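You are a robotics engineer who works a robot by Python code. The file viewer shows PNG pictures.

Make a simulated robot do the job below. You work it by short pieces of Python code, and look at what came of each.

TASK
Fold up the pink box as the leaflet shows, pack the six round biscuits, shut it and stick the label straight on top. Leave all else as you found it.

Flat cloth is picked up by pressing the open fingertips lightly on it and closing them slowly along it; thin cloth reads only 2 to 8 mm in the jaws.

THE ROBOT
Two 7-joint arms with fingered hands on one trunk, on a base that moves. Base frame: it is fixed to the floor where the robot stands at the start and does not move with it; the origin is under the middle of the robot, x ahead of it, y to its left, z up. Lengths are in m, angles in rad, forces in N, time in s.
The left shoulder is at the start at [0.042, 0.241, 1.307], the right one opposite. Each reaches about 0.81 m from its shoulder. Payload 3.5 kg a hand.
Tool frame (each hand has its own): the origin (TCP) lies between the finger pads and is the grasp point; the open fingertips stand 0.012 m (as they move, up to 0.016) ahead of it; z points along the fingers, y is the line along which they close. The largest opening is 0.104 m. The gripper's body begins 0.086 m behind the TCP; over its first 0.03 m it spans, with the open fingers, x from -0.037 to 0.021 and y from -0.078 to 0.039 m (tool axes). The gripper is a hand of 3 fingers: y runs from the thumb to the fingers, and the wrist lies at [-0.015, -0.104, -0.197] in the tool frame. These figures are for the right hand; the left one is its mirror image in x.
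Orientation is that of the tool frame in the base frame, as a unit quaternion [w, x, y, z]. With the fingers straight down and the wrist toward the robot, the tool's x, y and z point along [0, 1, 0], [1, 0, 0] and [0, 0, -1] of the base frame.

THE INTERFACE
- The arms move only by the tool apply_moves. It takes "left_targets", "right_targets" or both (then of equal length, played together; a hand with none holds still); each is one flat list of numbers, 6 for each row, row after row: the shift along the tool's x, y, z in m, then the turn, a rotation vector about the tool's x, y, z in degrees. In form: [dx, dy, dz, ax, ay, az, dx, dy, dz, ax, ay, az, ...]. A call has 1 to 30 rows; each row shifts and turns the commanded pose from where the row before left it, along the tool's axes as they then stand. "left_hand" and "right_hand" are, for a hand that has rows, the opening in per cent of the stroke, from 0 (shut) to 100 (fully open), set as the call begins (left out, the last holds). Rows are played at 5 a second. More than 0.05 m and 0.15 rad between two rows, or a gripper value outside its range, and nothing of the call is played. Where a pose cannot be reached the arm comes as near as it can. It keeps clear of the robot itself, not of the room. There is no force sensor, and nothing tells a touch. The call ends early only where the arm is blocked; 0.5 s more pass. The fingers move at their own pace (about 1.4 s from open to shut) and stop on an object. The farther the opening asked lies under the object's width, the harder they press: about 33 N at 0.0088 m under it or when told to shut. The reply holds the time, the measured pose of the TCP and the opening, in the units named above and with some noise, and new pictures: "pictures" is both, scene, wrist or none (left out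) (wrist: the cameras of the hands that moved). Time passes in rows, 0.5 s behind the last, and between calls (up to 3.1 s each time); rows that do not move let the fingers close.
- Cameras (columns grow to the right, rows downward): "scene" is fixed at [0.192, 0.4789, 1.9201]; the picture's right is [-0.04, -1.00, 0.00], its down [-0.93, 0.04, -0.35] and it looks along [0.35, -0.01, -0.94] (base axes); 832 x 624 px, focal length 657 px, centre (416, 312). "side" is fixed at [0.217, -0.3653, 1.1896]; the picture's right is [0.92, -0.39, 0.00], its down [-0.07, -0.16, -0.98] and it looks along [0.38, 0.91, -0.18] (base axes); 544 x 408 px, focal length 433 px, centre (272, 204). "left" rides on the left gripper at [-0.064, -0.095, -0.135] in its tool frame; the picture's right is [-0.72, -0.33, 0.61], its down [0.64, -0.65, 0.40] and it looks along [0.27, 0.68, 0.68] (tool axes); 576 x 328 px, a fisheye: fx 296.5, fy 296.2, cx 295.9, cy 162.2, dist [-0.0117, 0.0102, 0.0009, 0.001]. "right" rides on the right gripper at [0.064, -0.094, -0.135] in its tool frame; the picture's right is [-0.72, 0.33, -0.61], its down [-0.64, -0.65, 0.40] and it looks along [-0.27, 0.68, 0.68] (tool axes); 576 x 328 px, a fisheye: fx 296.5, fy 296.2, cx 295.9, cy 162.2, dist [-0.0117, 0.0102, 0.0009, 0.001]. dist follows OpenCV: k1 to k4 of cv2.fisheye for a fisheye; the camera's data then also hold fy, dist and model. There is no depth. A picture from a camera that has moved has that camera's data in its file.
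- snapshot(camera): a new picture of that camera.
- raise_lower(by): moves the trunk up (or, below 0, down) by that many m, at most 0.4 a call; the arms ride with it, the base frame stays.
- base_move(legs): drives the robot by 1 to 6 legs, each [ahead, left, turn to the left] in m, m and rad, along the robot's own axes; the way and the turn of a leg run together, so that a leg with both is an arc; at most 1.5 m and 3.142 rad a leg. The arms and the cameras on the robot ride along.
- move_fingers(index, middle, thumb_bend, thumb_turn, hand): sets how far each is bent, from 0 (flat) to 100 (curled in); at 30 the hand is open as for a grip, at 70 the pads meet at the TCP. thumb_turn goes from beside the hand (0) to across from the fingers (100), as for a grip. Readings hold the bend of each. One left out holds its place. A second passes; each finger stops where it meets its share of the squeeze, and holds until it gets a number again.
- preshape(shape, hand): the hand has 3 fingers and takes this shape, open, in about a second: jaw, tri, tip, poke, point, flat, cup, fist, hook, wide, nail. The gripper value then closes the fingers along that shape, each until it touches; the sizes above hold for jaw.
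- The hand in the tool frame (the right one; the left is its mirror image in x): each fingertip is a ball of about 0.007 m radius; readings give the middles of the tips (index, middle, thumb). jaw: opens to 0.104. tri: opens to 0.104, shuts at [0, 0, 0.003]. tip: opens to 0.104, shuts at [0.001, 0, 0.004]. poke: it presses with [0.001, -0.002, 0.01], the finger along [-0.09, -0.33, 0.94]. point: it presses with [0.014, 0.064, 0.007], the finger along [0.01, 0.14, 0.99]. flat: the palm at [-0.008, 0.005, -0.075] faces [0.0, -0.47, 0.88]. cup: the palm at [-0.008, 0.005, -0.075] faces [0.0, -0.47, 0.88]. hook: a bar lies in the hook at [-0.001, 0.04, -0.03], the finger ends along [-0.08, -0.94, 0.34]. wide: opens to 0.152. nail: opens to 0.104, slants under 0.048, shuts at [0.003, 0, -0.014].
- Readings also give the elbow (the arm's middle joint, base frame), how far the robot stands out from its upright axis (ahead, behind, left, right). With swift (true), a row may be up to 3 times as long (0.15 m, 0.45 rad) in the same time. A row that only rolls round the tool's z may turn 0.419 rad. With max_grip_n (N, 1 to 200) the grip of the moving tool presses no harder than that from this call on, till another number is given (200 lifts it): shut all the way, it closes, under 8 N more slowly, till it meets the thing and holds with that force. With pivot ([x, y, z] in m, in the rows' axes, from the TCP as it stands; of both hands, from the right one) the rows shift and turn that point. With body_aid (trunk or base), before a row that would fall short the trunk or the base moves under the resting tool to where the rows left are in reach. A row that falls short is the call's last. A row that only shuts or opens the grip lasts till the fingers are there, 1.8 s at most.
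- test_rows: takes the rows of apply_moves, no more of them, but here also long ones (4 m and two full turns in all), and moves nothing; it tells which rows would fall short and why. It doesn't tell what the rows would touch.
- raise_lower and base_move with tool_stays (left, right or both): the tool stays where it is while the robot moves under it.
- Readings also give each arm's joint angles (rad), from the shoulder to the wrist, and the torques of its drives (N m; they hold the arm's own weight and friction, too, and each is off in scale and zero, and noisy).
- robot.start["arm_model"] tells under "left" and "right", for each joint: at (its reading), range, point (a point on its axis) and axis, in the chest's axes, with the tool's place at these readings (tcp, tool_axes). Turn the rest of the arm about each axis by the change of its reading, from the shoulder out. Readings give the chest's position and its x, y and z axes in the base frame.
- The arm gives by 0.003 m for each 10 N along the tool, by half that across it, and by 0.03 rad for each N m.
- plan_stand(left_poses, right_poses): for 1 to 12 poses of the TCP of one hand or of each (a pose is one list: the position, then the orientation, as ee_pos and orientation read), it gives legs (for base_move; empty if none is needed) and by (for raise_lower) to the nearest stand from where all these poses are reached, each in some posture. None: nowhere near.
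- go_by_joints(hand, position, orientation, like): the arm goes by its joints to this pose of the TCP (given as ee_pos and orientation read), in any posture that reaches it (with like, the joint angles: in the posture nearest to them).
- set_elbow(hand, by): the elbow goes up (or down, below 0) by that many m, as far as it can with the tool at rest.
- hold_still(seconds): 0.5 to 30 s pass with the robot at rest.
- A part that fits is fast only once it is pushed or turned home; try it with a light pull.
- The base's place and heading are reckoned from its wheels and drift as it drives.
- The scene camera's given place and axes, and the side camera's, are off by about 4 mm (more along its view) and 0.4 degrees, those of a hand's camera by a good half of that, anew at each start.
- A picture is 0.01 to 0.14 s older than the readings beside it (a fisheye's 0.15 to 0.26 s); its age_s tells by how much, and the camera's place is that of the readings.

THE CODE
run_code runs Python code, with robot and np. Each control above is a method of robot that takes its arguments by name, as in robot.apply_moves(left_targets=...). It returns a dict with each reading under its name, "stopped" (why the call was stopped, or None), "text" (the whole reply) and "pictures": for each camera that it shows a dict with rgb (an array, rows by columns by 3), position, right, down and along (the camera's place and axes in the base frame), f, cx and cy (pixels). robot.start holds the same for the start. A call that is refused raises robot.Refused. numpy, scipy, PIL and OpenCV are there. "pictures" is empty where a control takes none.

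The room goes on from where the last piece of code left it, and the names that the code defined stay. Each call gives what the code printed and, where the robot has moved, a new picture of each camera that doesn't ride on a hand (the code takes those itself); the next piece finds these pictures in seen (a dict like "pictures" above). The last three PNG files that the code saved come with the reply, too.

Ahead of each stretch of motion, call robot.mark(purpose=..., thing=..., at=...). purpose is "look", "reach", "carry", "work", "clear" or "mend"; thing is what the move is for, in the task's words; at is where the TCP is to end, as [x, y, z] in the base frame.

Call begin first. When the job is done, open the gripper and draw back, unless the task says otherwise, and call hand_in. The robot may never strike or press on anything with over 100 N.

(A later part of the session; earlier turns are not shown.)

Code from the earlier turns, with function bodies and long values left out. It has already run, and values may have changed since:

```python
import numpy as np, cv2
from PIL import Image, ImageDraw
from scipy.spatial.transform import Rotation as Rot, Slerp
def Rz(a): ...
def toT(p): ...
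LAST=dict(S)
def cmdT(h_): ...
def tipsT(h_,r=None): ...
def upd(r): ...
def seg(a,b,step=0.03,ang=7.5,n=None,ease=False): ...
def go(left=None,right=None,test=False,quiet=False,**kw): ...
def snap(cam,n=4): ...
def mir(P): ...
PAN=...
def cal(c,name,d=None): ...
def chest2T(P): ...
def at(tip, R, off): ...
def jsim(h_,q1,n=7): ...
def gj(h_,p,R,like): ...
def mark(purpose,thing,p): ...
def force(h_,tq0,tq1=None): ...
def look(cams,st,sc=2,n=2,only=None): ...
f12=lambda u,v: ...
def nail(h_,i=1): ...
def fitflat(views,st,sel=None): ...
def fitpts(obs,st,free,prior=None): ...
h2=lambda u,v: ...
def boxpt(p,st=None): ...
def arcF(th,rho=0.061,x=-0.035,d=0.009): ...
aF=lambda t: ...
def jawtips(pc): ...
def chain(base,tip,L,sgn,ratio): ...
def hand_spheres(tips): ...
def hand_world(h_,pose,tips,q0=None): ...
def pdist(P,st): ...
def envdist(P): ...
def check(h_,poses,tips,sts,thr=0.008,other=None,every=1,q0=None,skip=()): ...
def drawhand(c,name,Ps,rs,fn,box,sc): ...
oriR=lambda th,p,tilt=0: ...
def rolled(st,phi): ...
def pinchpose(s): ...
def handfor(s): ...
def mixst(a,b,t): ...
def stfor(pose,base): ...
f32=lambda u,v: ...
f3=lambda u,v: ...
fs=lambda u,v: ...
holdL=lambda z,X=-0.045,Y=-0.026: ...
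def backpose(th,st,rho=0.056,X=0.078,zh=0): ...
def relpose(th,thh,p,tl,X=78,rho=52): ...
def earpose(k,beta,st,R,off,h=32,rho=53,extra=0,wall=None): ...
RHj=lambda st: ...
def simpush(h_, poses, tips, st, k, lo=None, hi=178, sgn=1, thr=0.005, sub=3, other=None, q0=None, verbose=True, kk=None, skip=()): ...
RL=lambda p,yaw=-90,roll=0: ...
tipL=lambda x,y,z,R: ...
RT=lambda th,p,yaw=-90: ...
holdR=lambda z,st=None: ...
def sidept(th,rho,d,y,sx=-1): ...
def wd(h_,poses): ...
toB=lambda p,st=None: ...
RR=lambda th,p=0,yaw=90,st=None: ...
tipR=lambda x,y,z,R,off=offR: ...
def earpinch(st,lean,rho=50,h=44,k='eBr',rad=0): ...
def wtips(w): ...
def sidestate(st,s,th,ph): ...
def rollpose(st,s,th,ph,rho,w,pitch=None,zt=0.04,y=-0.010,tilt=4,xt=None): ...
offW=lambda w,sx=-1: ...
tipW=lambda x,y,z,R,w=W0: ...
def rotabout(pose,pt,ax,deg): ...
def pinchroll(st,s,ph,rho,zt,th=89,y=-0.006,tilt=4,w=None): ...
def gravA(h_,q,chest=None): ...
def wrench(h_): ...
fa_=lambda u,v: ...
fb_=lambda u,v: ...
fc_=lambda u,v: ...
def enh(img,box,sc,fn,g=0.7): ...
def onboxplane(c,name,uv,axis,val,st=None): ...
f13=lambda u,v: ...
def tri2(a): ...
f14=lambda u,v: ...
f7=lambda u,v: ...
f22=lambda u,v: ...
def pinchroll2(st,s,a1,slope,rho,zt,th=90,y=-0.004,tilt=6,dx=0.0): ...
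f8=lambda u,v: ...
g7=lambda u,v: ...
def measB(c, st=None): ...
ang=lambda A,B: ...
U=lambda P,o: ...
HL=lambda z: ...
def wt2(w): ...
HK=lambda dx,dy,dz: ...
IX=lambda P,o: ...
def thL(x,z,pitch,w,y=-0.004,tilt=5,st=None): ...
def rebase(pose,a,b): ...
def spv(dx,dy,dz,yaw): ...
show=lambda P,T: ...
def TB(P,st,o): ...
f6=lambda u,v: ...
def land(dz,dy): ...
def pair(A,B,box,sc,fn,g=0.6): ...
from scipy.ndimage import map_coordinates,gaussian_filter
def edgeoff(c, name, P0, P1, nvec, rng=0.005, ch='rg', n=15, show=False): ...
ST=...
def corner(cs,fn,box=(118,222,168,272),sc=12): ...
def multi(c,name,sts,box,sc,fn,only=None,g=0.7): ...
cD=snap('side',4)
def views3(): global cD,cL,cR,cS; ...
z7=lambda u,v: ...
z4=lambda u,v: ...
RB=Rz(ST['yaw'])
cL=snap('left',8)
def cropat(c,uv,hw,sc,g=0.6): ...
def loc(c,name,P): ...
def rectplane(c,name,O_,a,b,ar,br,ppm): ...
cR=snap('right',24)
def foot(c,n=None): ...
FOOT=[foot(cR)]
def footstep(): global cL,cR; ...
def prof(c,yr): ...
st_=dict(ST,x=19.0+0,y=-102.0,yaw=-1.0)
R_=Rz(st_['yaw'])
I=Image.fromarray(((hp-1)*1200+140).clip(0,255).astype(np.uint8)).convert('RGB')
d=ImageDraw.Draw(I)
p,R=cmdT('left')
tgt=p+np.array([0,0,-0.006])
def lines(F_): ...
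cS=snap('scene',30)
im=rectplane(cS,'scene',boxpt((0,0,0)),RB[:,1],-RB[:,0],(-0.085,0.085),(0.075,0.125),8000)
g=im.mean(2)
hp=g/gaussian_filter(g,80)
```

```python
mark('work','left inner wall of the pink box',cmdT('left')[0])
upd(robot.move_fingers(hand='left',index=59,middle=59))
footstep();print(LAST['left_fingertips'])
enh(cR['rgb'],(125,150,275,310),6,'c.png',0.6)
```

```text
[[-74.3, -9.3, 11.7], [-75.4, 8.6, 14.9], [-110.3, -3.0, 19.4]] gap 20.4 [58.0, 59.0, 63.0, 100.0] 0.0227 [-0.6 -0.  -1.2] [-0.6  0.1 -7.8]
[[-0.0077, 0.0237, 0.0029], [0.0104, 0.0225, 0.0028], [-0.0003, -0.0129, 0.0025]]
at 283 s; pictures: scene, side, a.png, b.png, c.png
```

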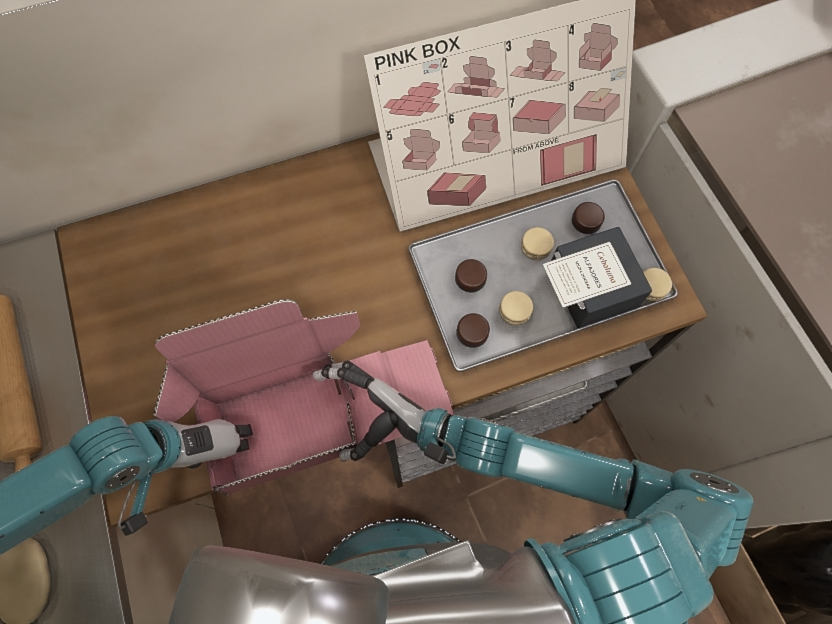

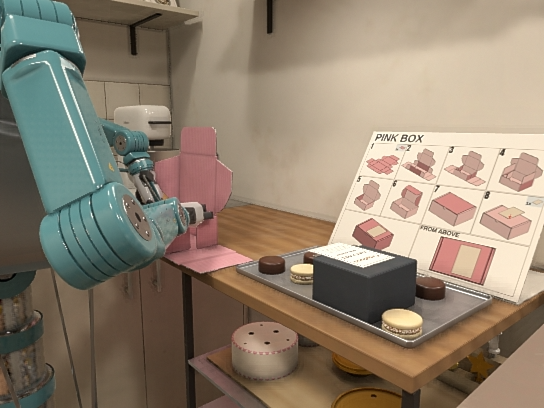

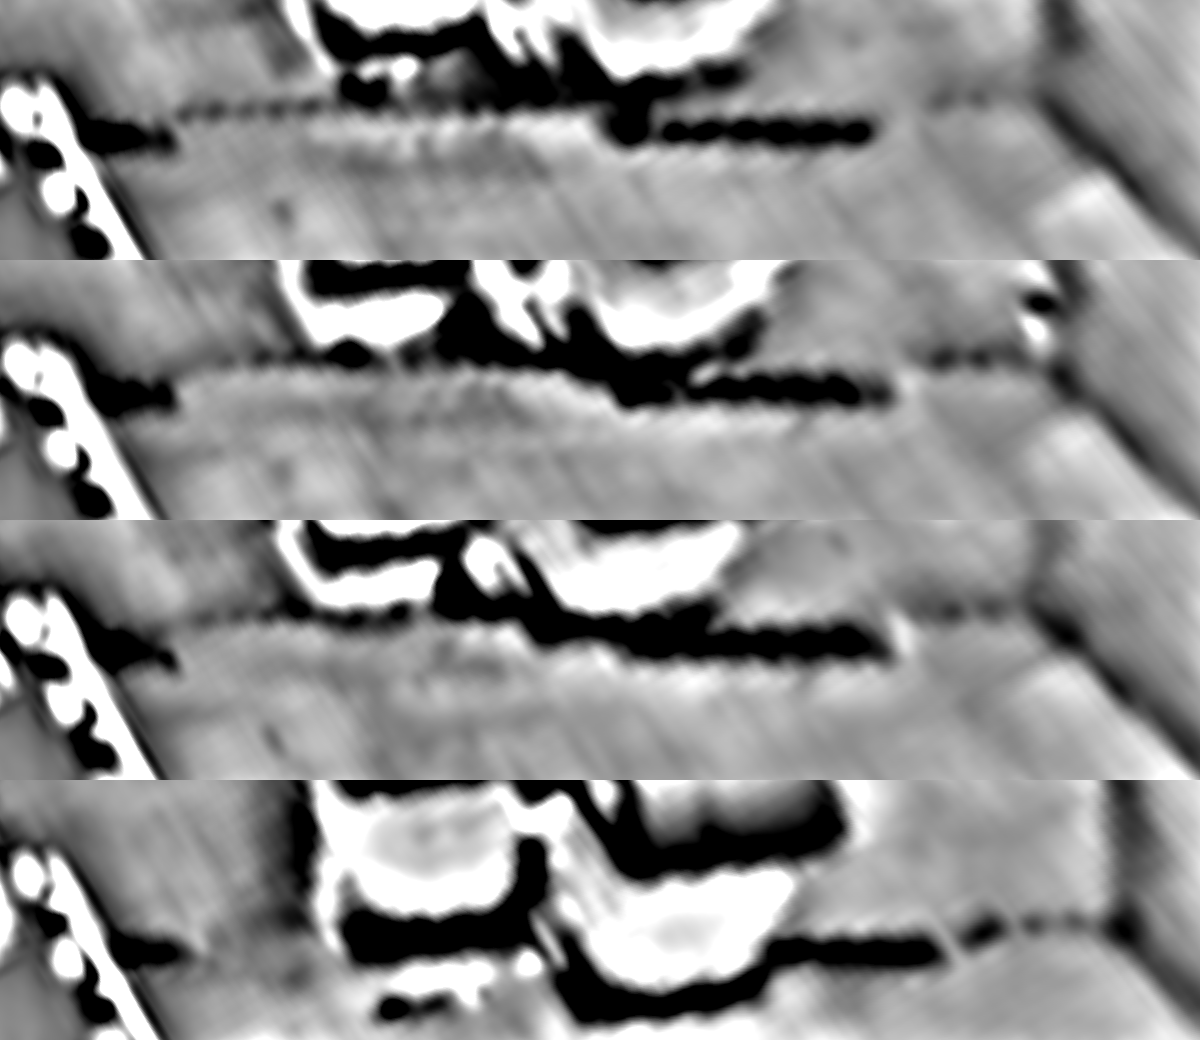

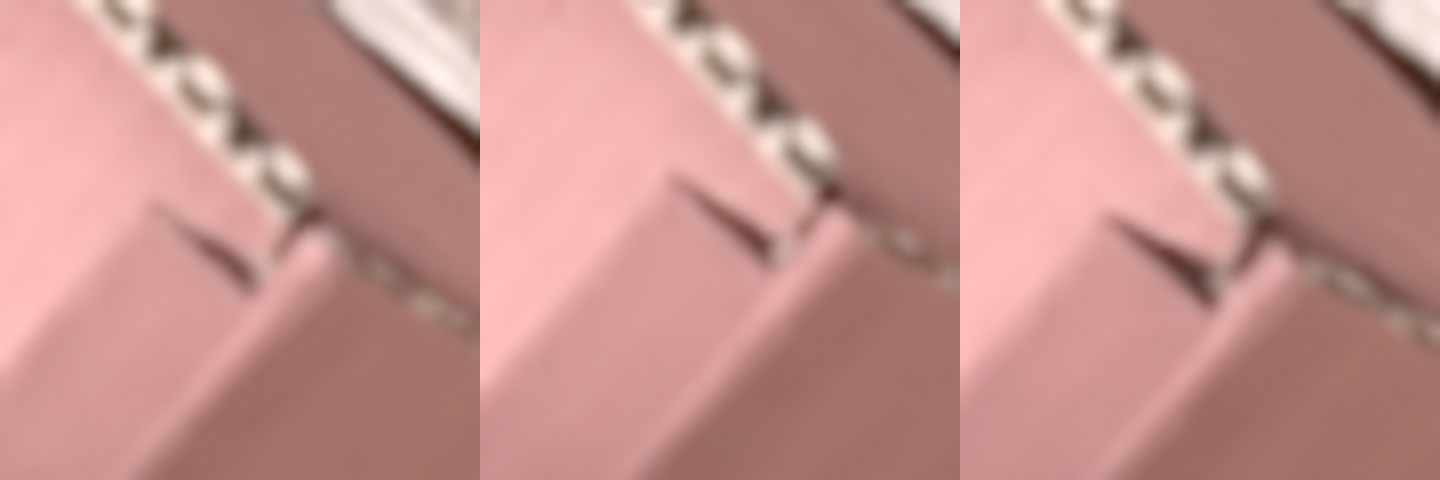

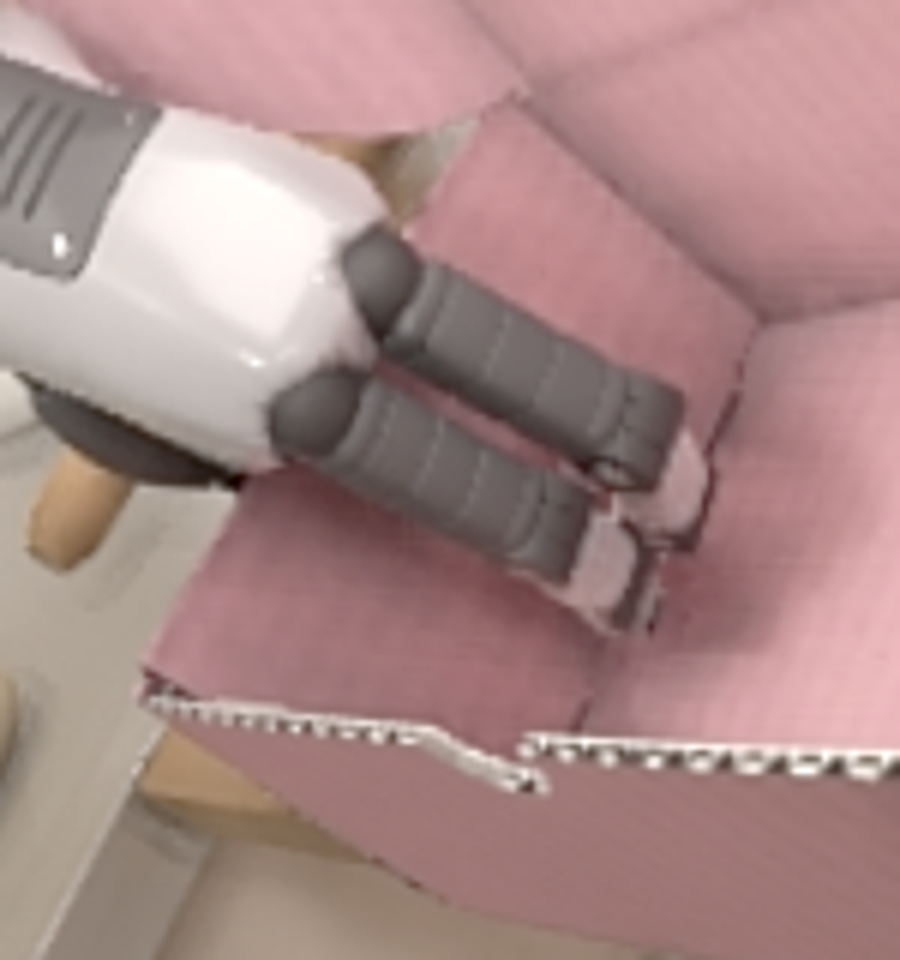

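```python
cS_tight=cS
print(toT(cal(cS,'scene')['position']))
def strip(c,st,xr,yr,z=0,ppm=10000):
    R_=Rz(st['yaw']);return rectplane(c,'scene',boxpt((0,0,z),st),R_[:,0],R_[:,1],xr,yr,ppm)
st_=dict(ST,x=21.0,y=-100.5,yaw=-1.3)
def ruler(im,x0,ppm=10):
    I=Image.fromarray((255*(im.clip(0,255)/200).clip(0,1)**0.8).astype(np.uint8));d=ImageDraw.Draw(I)
    for x in range(int(np.ceil(x0/5)*5),int(x0+im.shape[1]/ppm),5): d.line([((x-x0)*ppm,0),((x-x0)*ppm,14)],fill=(255,255,0));d.text(((x-x0)*ppm+2,16),str(x),fill=(255,255,0))
    return np.array(I)
cS=snap('scene',30)
A=ruler(strip(cS_tight,st_,(-0.125,-0.075),(-0.085,0.02)),-125);B_=ruler(strip(cS_tight,st_,(0.08,0.115),(-0.085,0.02)),80);C=ruler(strip(cS,st_,(-0.125,-0.065),(-0.085,0.02)),-125)
Image.fromarray(np.hstack([A,B_,C])).save('a.png')
def dark(c,xr,yr):
    im=strip(c,st_,xr,yr).mean(2).mean(0);x=np.arange(len(im))/10+xr[0]*1000;return x,im
for c_,xr,yr in ((cS_tight,(-0.102,-0.084),(-0.047,-0.027)),(cS_tight,(0.088,0.106),(0.024,0.040)),(cS,(-0.102,-0.070),(-0.047,-0.027))):
    x,p_=dark(c_,xr,yr);print([(round(a,1),int(b)) for a,b in zip(x[::5],p_[::5])])
```

```text
[ 0.1519 -0.3518  1.0077]
[(np.float64(-102.0), 55), (np.float64(-101.5), 54), (np.float64(-101.0), 54), (np.float64(-100.5), 53), (np.float64(-100.0), 52), (np.float64(-99.5), 51), (np.float64(-99.0), 50), (np.float64(-98.5), 49), (np.float64(-98.0), 48), (np.float64(-97.5), 47), (np.float64(-97.0), 46), (np.float64(-96.5), 42), (np.float64(-96.0), 36), (np.float64(-95.5), 29), (np.float64(-95.0), 28), (np.float64(-94.5), 33), (np.float64(-94.0), 45), (np.float64(-93.5), 56), (np.float64(-93.0), 64), (np.float64(-92.5), 67), (np.float64(-92.0), 66), (np.float64(-91.5), 66), (np.float64(-91.0), 67), (np.float64(-90.5), 68), (np.float64(-90.0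), 69), (np.float64(-89.5), 70), (np.float64(-89.0), 71), (np.float64(-88.5), 71), (np.float64(-88.0), 70), (np.float64(-87.5), 70), (np.float64(-87.0), 71), (np.float64(-86.5), 71), (np.float64(-86.0), 72), (np.float64(-85.5), 73), (np.float64(-85.0), 74), (np.float64(-84.5), 75)]
[(np.float64(88.0), 91), (np.float64(88.5), 90), (np.float64(89.0), 89), (np.float64(89.5), 88), (np.float64(90.0), 88), (np.float64(90.5), 88), (np.float64(91.0), 89), (np.float64(91.5), 90), (np.float64(92.0), 91), (np.float64(92.5), 92), (np.float64(93.0), 94), (np.float64(93.5), 96), (np.float64(94.0), 94), (np.float64(94.5), 88), (np.float64(95.0), 76), (np.float64(95.5), 61), (np.float64(96.0), 49), (np.float64(96.5), 41), (np.float64(97.0), 38), (np.float64(97.5), 38), (np.float64(98.0), 38), (np.float64(98.5), 41), (np.float64(99.0), 46), (np.float64(99.5), 55), (np.float64(100.0), 64), (np.float64(100.5), 71), (np.float64(101.0), 75), (np.float64(101.5), 75), (np.float64(102.0), 72), (np.float64(102.5), 69), (np.float64(103.0), 66), (np.float64(103.5), 63), (np.float64(104.0), 61), (np.float64(104.5), 60), (np.float64(105.0), 61), (np.float64(105.5), 62)]
[(np.float64(-102.0), 61), (np.float64(-101.5), 61), (np.float64(-101.0), 61), (np.float64(-100.5), 62), (np.float64(-100.0), 62), (np.float64(-99.5), 62), (np.float64(-99.0), 62), (np.float64(-98.5), 61), (np.float64(-98.0), 61), (np.float64(-97.5), 61), (np.float64(-97.0), 61), (np.float64(-96.5), 60), (np.float64(-96.0), 59), (np.float64(-95.5), 59), (np.float64(-95.0), 59), (np.float64(-94.5), 59), (np.float64(-94.0), 59), (np.float64(-93.5), 60), (np.float64(-93.0), 59), (np.float64(-92.5), 59), (np.float64(-92.0), 59), (np.float64(-91.5), 58), (np.float64(-91.0), 58), (np.float64(-90.5), 58), (np.float64(-90.0), 58), (np.float64(-89.5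), 57), (np.float64(-89.0), 56), (np.float64(-88.5), 56), (np.float64(-88.0), 55), (np.float64(-87.5), 55), (np.float64(-87.0), 55), (np.float64(-86.5), 54), (np.float64(-86.0), 52), (np.float64(-85.5), 49), (np.float64(-85.0), 46), (np.float64(-84.5), 47), (np.float64(-84.0), 53), (np.float64(-83.5), 60), (np.float64(-83.0), 65), (np.float64(-82.5), 68), (np.float64(-82.0), 68), (np.float64(-81.5), 67), (np.float64(-81.0), 66), (np.float64(-80.5), 66), (np.float64(-80.0), 67), (np.float64(-79.5), 67), (np.float64(-79.0), 68), (np.float64(-78.5), 70), (np.float64(-78.0), 71), (np.float64(-77.5), 72), (np.float64(-77.0), 73), (np.float64(-76.5), 74), (np.float64(-76.0), 75), (np.float64(-75.5), 75), (np.float64(-75.0), 74), (np.float64(-74.5), 74), (np.float64(-74.0), 74), (np.float64(-73.5), 73), (np.float64(-73.0), 73), (np.float64(-72.5), 73), (np.float64(-72.0), 74), (np.float64(-71.5), 74), (np.float64(-71.0), 75), (np.float64(-70.5), 77)]
at 283 s; pictures: a.png
```

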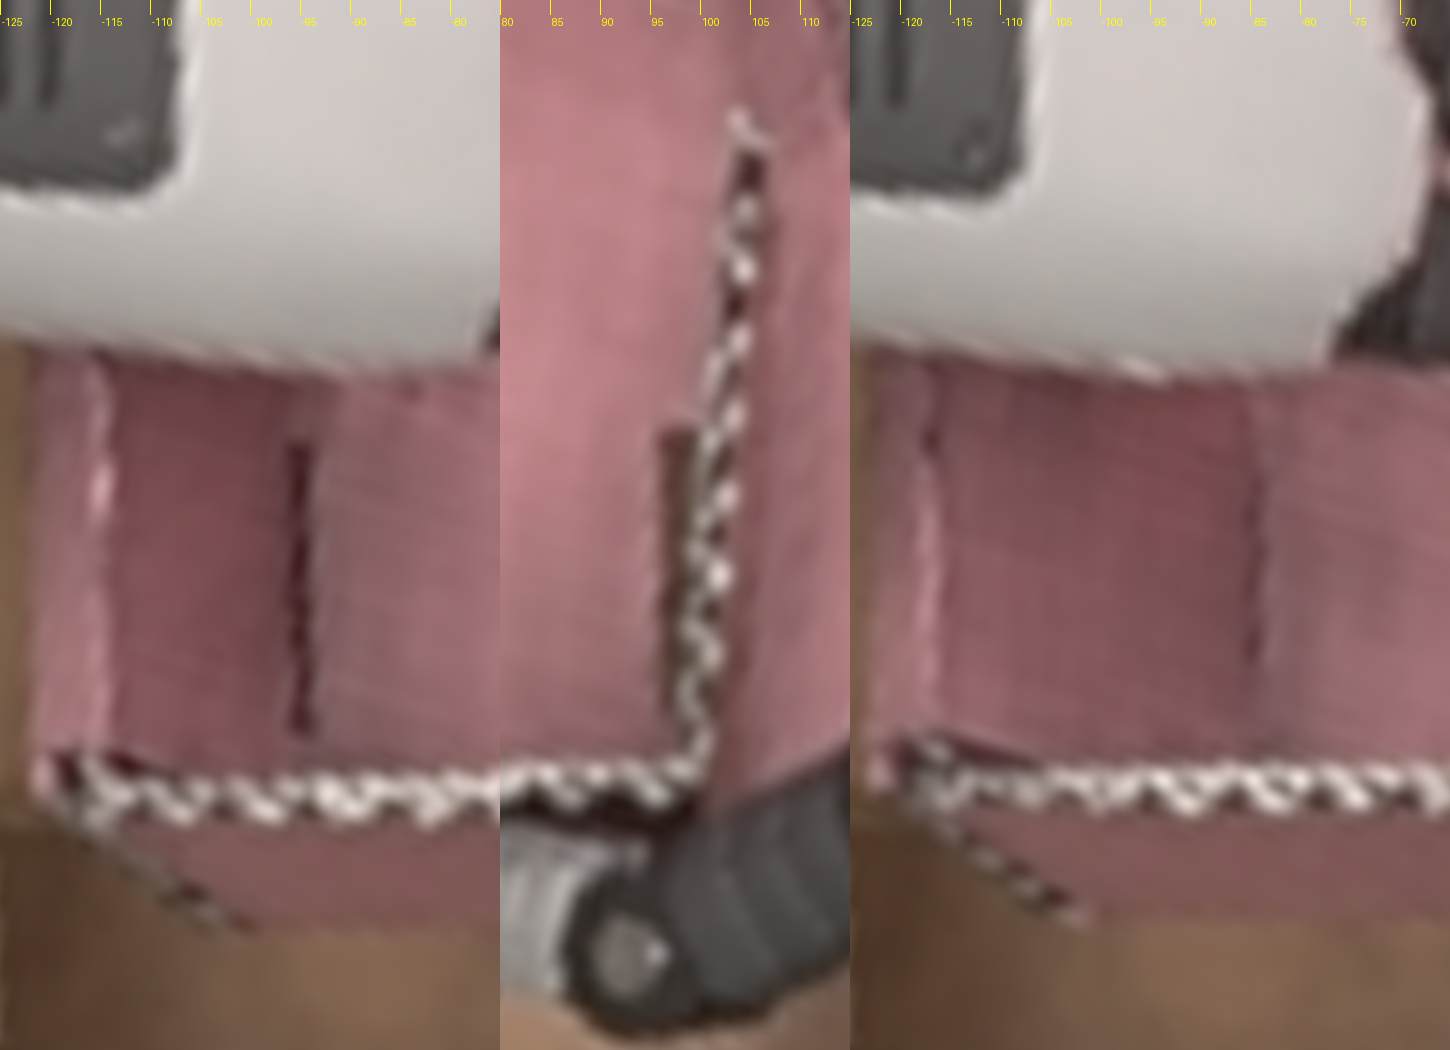

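```python
ST.update(x=21.2,y=-100.8,yaw=-1.3);RB=Rz(ST['yaw']);Pc=boxpt((-0.100,-0.068,0.074))
p,R=cmdT('left');print((toB(p)*1000).round(1))
def LP(z,pitch,x=-0.1003,y=-0.003,tilt=9): return (boxpt((x,y,z)),thL(-0.11,z,pitch,0.01,y=y,tilt=tilt)[1])
print(np.degrees(Rot.from_matrix(LP(0.02,-10)[1]@R.T).magnitude()))
mark('mend','left inner wall of the pink box',LP(0.044,-6)[0])
go(left=[LP(0.032,-8),LP(0.044,-6)],quiet=True)
P=[LP(0.041,-7),LP(0.037,-8.5),LP(0.034,-10),LP(0.031,-11.5),LP(0.028,-13),LP(0.028,-13)]
mark('work','left inner wall of the pink box',P[-1][0])
go(left=P,left_hand=0,max_grip_n=200)
footstep();print(LAST['left_fingertips'])
enh(cR['rgb'],(125,150,275,310),6,'c.png',0.6)
```

```text
[-99.6  -5.7  19.3]
0.0999999999999983
left tcp [ -79.7 -101.4   36.6] err [-0.6  0.2  8.6] rot [ 0.6 -1.1  0.1] w 0.0181 wide [67.0, 67.0, 67.0, 100.0]
   tips [[-67.1, -106.5, 32.1], [-65.2, -89.6, 33.8], [-83.0, -102.6, 37.3]] q [1.3, 0.88, -1.69, 2.1, 1.18, -0.9, -0.36] elb [-390.0, -224.0, 320.0]
[[-88.2, -7.7, 32.1], [-86.6, 9.2, 33.8], [-104.1, -4.2, 37.3]] gap 1.7 [67.0, 67.0, 67.0, 100.0] 0.0181 [  6.5   2.5 -27.4] [ 1.4 -3.6 -6. ]
[[-0.0056, 0.0132, 0.0009], [0.0114, 0.015, 0.0017], [-0.0012, -0.0033, -0.0002]]
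at 285 s; pictures: scene, side, a.png, b.png, c.png
```

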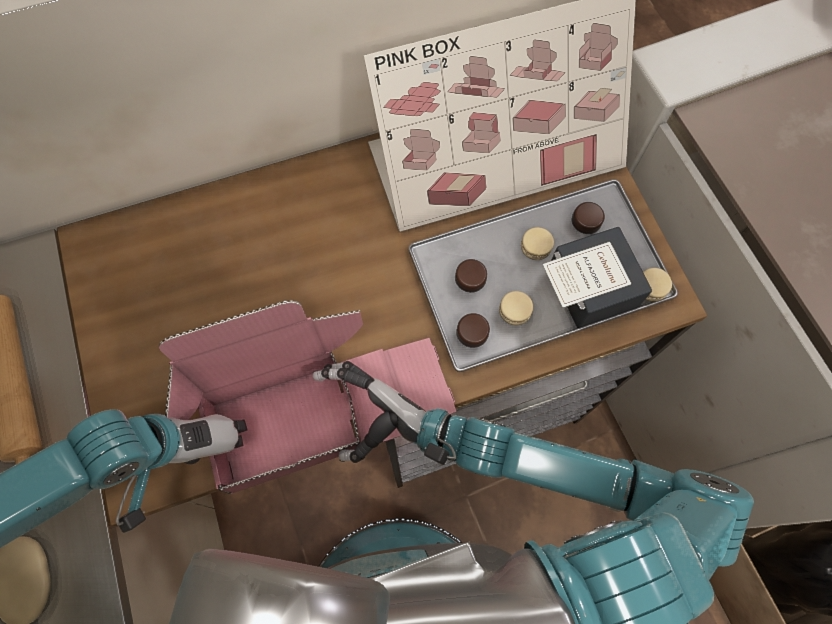

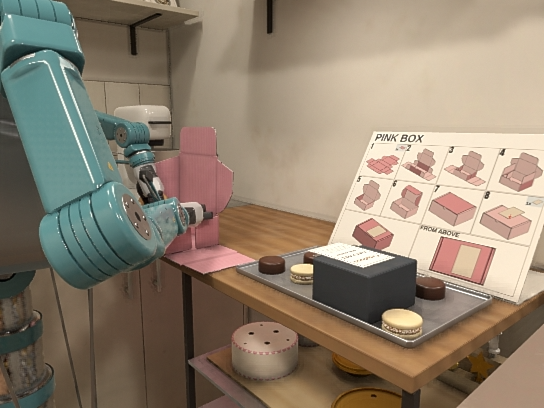

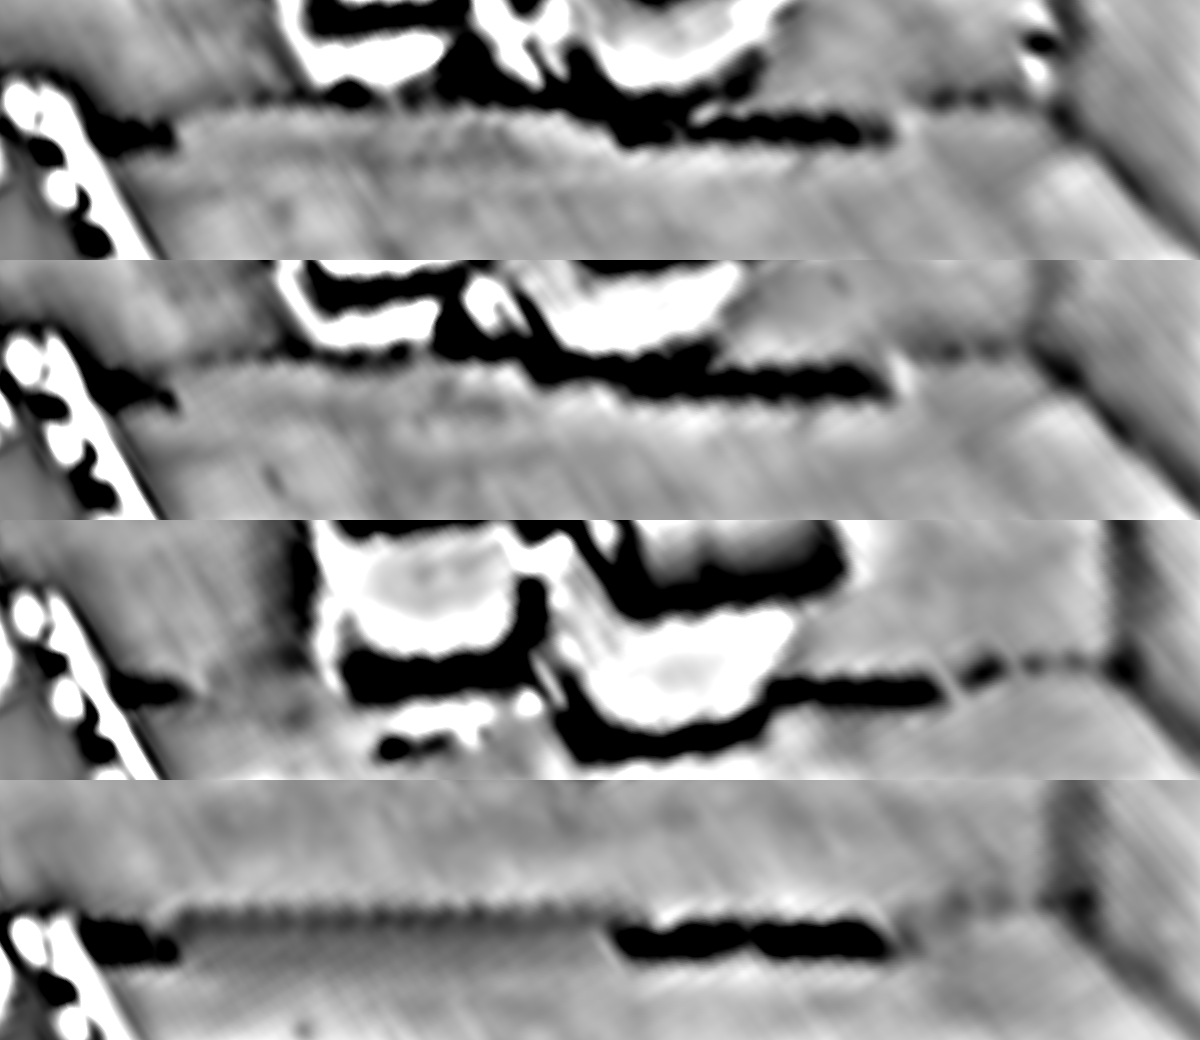

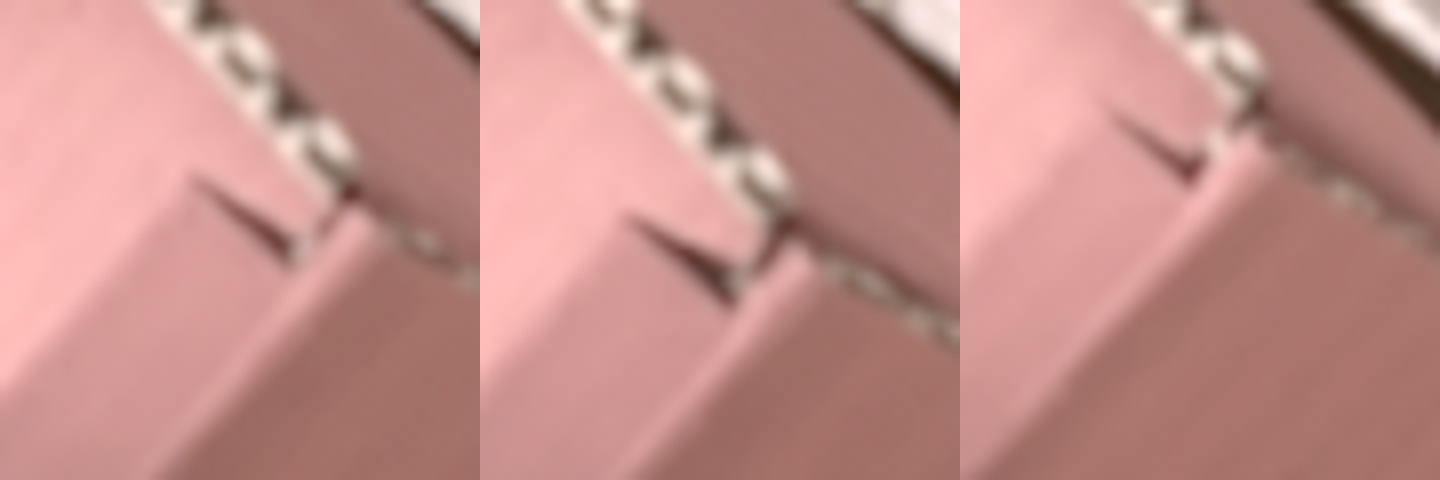

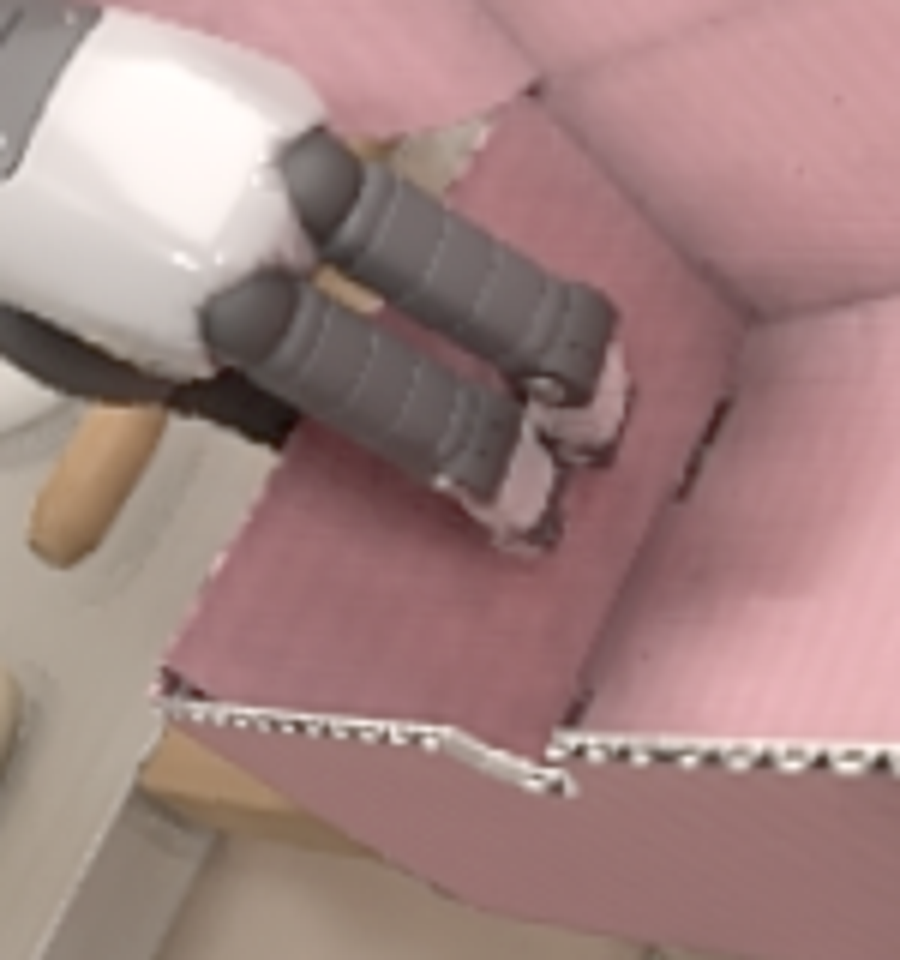

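```python
print(lines(np.roll(FOOT[-1],-30,0)))
cS=snap('scene',30)
st_=dict(ST,x=25.5,y=-100.5,yaw=-1.3)
A=ruler(strip(cS,st_,(-0.125,-0.075),(-0.085,0.02)),-125);B_=ruler(strip(cS,st_,(0.08,0.115),(-0.085,0.06)),80)[-A.shape[0]:]
Image.fromarray(np.hstack([A,B_])).save('a.png')
for c_,xr,yr in ((cS,(-0.102,-0.088),(-0.047,-0.027)),(cS,(0.091,0.103),(0.024,0.040))):
    x,p_=dark(c_,xr,yr);print([(float(round(a,1)),int(b)) for a,b in zip(x[::5],p_[::5])])
enh(cR['rgb'],(135,245,185,290),20,'b.png',0.6)
enh(cS['rgb'],(140,290,470,510),4,'c.png',0.9)
print(toT(cL['position']))
```

```text
[(np.float64(11.27), np.float64(10.0), np.float64(12.4)), (np.float64(9.54), np.float64(8.5), np.float64(10.5)), (np.float64(13.04), np.float64(11.2), np.float64(14.9)), (np.float64(13.67), np.float64(11.9), np.float64(15.3))]
[(-102.0, 61), (-101.5, 61), (-101.0, 60), (-100.5, 59), (-100.0, 58), (-99.5, 58), (-99.0, 57), (-98.5, 57), (-98.0, 57), (-97.5, 56), (-97.0, 56), (-96.5, 54), (-96.0, 48), (-95.5, 40), (-95.0, 32), (-94.5, 30), (-94.0, 35), (-93.5, 46), (-93.0, 57), (-92.5, 63), (-92.0, 65), (-91.5, 65), (-91.0, 66), (-90.5, 67), (-90.0, 68), (-89.5, 68), (-89.0, 69), (-88.5, 69)]
[(91.0, 83), (91.5, 83), (92.0, 84), (92.5, 85), (93.0, 86), (93.5, 88), (94.0, 87), (94.5, 82), (95.0, 72), (95.5, 59), (96.0, 48), (96.5, 40), (97.0, 38), (97.5, 38), (98.0, 39), (98.5, 41), (99.0, 45), (99.5, 51), (100.0, 58), (100.5, 62), (101.0, 65), (101.5, 67), (102.0, 70), (102.5, 75)]
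[-0.1459 -0.1895  0.1782]
at 285 s; pictures: a.png, b.png, c.png
```

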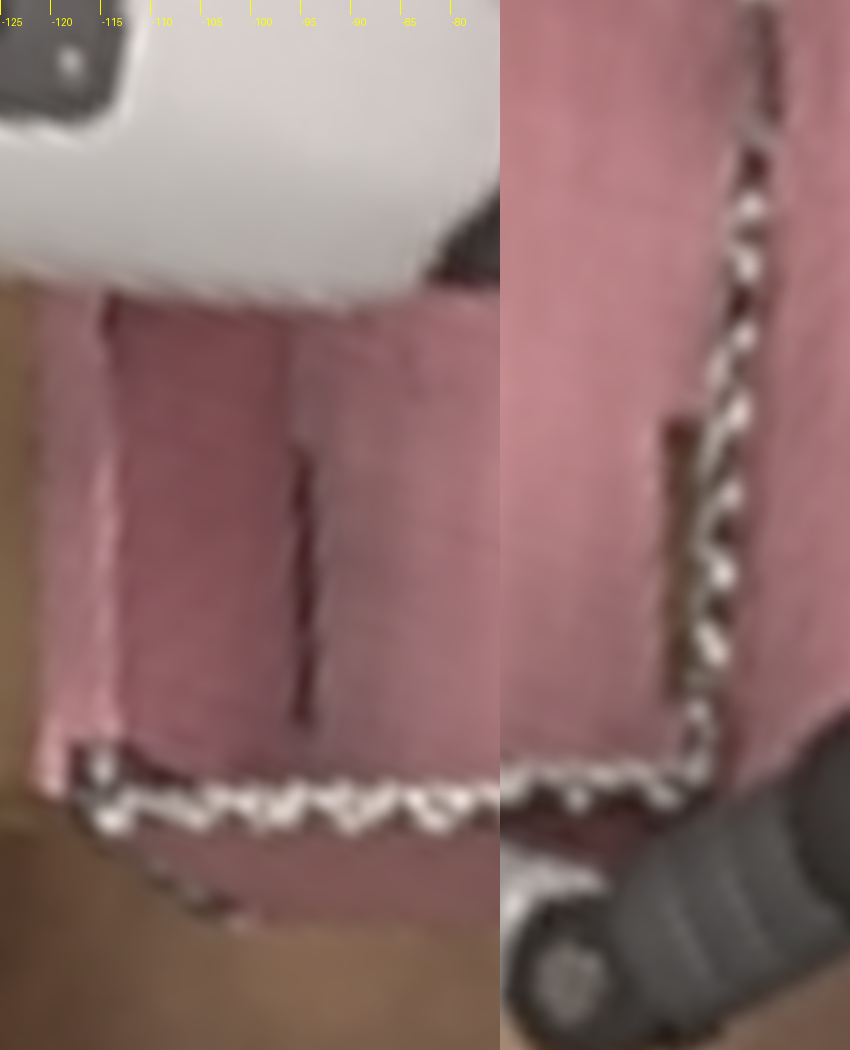

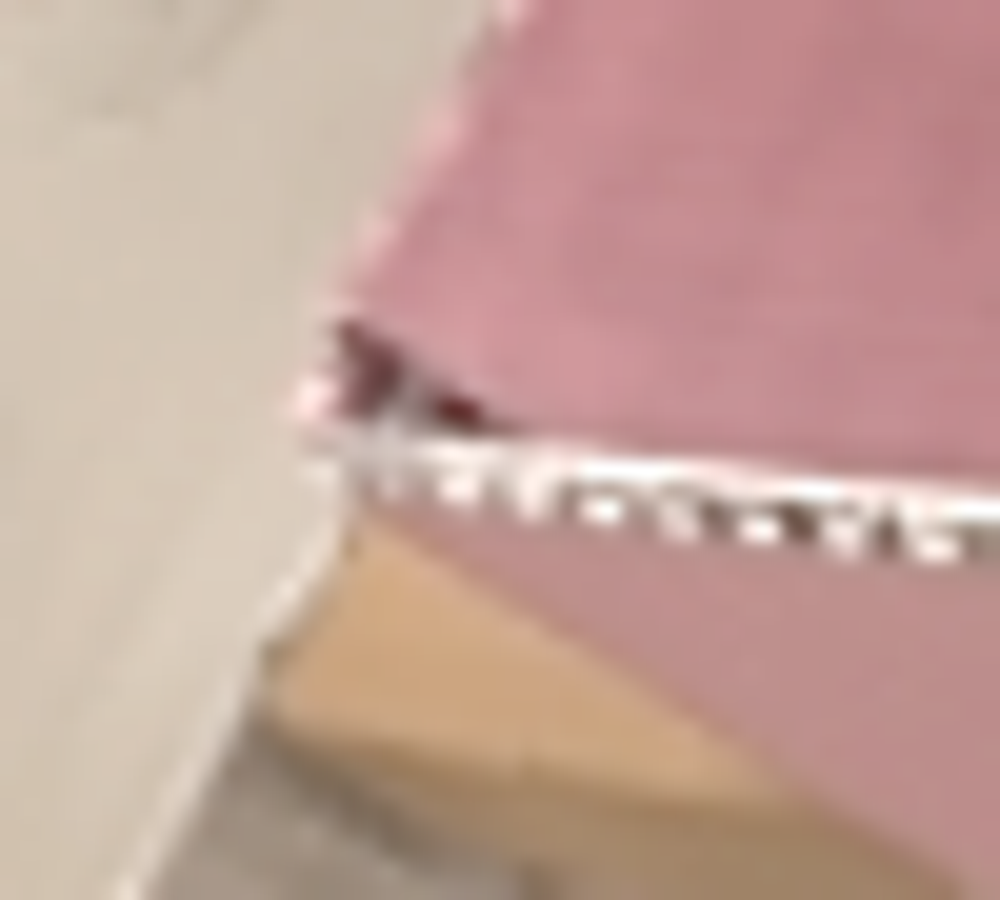

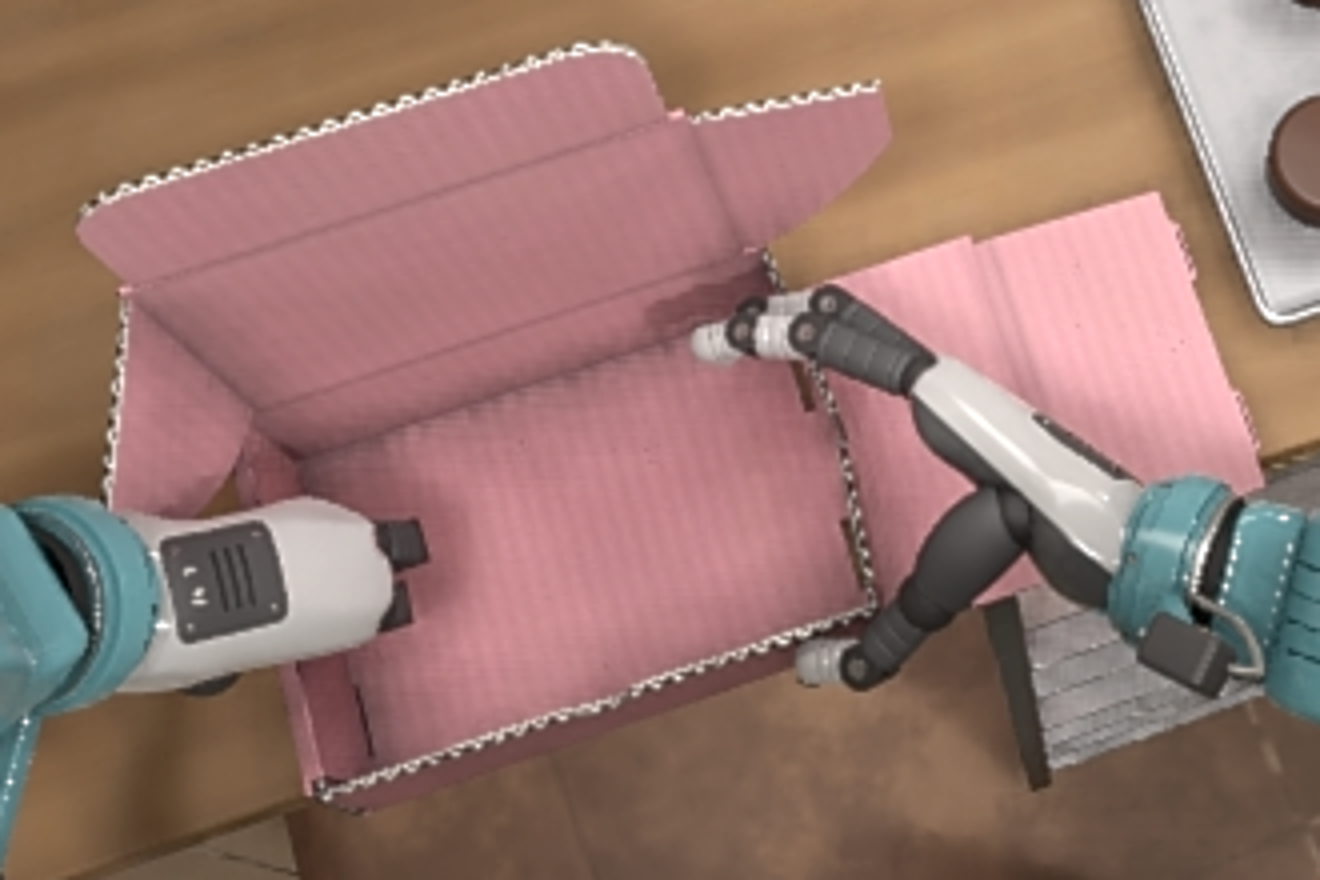

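```python
# corrected blank dimensions
H_=104.0
outer=[(H_,-70.8),(177.9,-70.8),(177.9,70.8),(H_,70.8)]
for s_,f__,sg in (('r',lambda P:P,1),('l',mir,-1)):
    PAN['O'+s_]=('base',(sg*H_,0),(0,-sg),f__(outer))
PAN['base']=(None,None,None,[(-H_,-70),(H_,-70),(H_,70),(-H_,70)])
z4=lambda u,v:(140+u/4-.5,290+v/4-.5)
obs=[(cS,'scene','Ir',(255.7,63.8),z4(1157,193)),(cS,'scene','Or',(177.9,70.8),z4(970,237)),(cS,'scene','base',(97.2,22),z4(811,410)),(cS,'scene','base',(97.2,-22),z4(845,520)),(cS,'scene','base',(-95.5,-22),z4(358,685)),(cS,'scene','base',(-95.5,-51),z4(372,754)),(cS,'scene','B',(100.7,143),z4(765,251)),(cS,'scene','F',(100.7,-142.7),z4(872,607)),(cS,'scene','F',(-100.7,-142.7),z4(326,800)),(cS,'scene','fl',(-156.8,250),z4(108,490))]
o=fitpts(obs[:-1],ST,['x','y','yaw','B','F'])
ST.update({k:o[k] for k in ('x','y','yaw','B','F')});ST.update(Ol=90,Rl=71,Il=109,fl=80);RB=Rz(ST['yaw']);Pc=boxpt((-0.100,-0.068,0.074))
multi(cS,'scene',[ST],(140,290,470,510),4,'a.png',g=0.9)
tp=wt2(0.008)
for tilt,pit in ((25,8),(33,8),(33,4),(33,12),(40,8)):
    pose=LP(0.03,pit,x=-0.1006,y=0.015,tilt=tilt)
    nm,P,r,q,e=hand_world('left',pose,tp,LAST['left_joint angles'])
    Pb=np.array([toB(x) for x in P])
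    # drop until the ridge corners are met
    res=[]
    for cx,cz in ((-0.0975,0.0762),(-0.104,0.0739)):
        d2=(r+0.001)**2-(Pb[:,0]-cx)**2
        ok=(d2>0)&(np.abs(Pb[:,1])<0.07)&(Pb[:,2]>0.07)
        drop=np.where(ok,Pb[:,2]-np.sqrt(np.clip(d2,0,None))-cz,1);j=np.argmin(drop)
        res.append((nm[j],round(30-drop[j]*1000,1),(Pb[j]*1000).round().tolist()))
    low=(Pb[:,2]-r).min()
    print(tilt,pit,res,'lowest below tcp',round(30-low*1000,1),np.round(q,2).tolist(),round(e,4))
```

```text
{'x': 26.4, 'y': -101.3, 'yaw': -0.5, 'B': 92.5, 'F': 87.8} res [ 0.2 -0.4 -0.2 -0.3  0.2  0.6 -0.1 -0.5 -0.3 -0.5  0.6  0.9  0.  -0.   1.2  0.2 -1.7 -0.2]
25 8 [('palm', np.float64(17.5), [-94.0, -26.0, 103.0]), ('palm', np.float64(11.9), [-94.0, -26.0, 103.0])] lowest below tcp 12.2 [0.85, 1.06, -1.36, 2.09, 1.22, -0.49, -0.85] 0.0
33 8 [('palm', np.float64(23.9), [-94.0, -36.0, 97.0]), ('palm', np.float64(18.3), [-94.0, -36.0, 97.0])] lowest below tcp 12.7 [0.82, 1.09, -1.4, 2.14, 0.91, -0.38, -0.69] 0.0
33 4 [('palm', np.float64(21.7), [-88.0, -35.0, 96.0]), ('palm', np.float64(15.7), [-101.0, -39.0, 104.0])] lowest below tcp 13.4 [0.8, 1.07, -1.38, 2.18, 0.74, -0.49, -0.53] 0.0
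33 12 [('index1', np.float64(25.0), [-89.0, -35.0, 88.0]), ('palm', np.float64(21.2), [-100.0, -36.0, 97.0])] lowest below tcp 12.4 [0.86, 1.11, -1.46, 2.1, 1.19, -0.27, -0.96] 0.0
40 8 [('palm', np.float64(30.6), [-94.0, -43.0, 90.0]), ('palm', np.float64(25.0), [-94.0, -43.0, 90.0])] lowest below tcp 13.1 [0.76, 1.11, -1.41, 2.17, 0.55, -0.31, -0.48] 0.0
at 285 s; pictures: a.png
```

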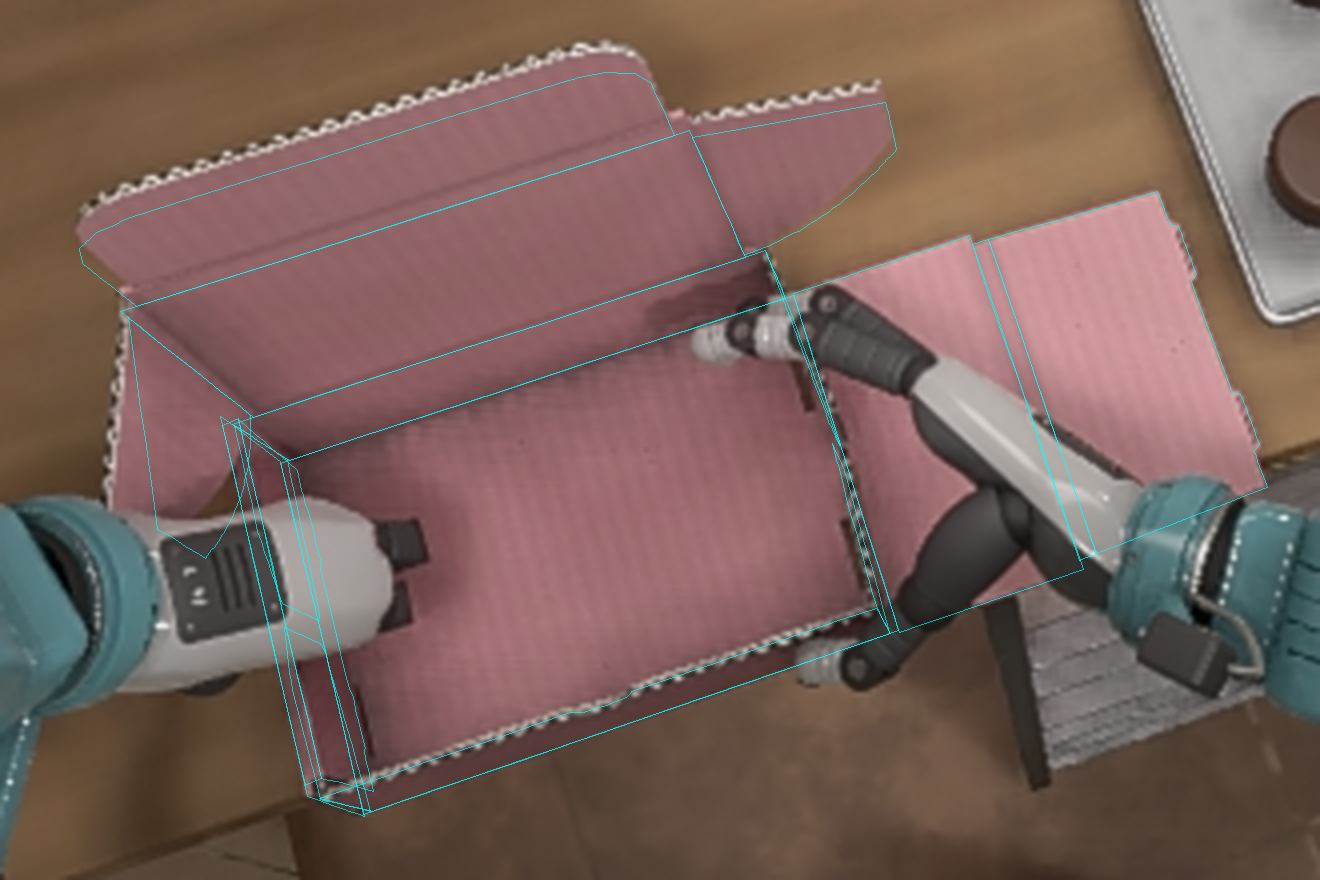

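```python
ST.update(B=91,L=-4.5,fl=68)
kp=dict(x=-0.1015,y=0.015,tilt=35)
p,R=cmdT('left')
P=seg((p+[0,0,0.008],R),LP(0.035,8,**kp),n=5)
check('left',P,wt2(0.014),ST,0.004,skip=('Ol','Il','Rl','eFl','eBl'))
mark('mend','left inner wall of the pink box',P[-1][0])
go(left=P,left_hand=0.014/0.152*100,max_grip_n=14)
print(wrench('left')[0],wrench('right')[0],(np.array([toB(t) for t in tipsT('left')])*1000).round(1).tolist())
views3()
enh(cR['rgb'],(85,150,275,320),6,'a.png',0.6)
enh(cL['rgb'],(100,0,500,328),3,'b.png',0.6)
enh(cD['rgb'],(100,130,240,270),7,'c.png',0.6)
```

```text
0   
1   
2   
3   
4  [0.5, 1.1, -1.0, 2.2, 1.0, -0.5, -0.9] 
left tcp [-76.3 -85.3  36.9] err [-1.3  0.1  1.9] rot [ 0.3 -0.1  0. ] w 0.0173 wide [65.0, 64.0, 76.0, 100.0]
   tips [[-60.8, -89.5, 32.3], [-59.3, -77.2, 42.4], [-79.6, -86.1, 36.0]] q [1.01, 1.12, -1.63, 2.17, 0.68, -0.29, -0.44] elb [-434.0, -300.0, 300.0]
[ 0.8  1.4 -4.5] [-0.2 -0.6 -4.3] [[-87.3, 11.1, 32.3], [-85.9, 23.4, 42.4], [-106.1, 14.3, 36.0]]
at 287 s; pictures: scene, side, a.png, b.png, c.png
```

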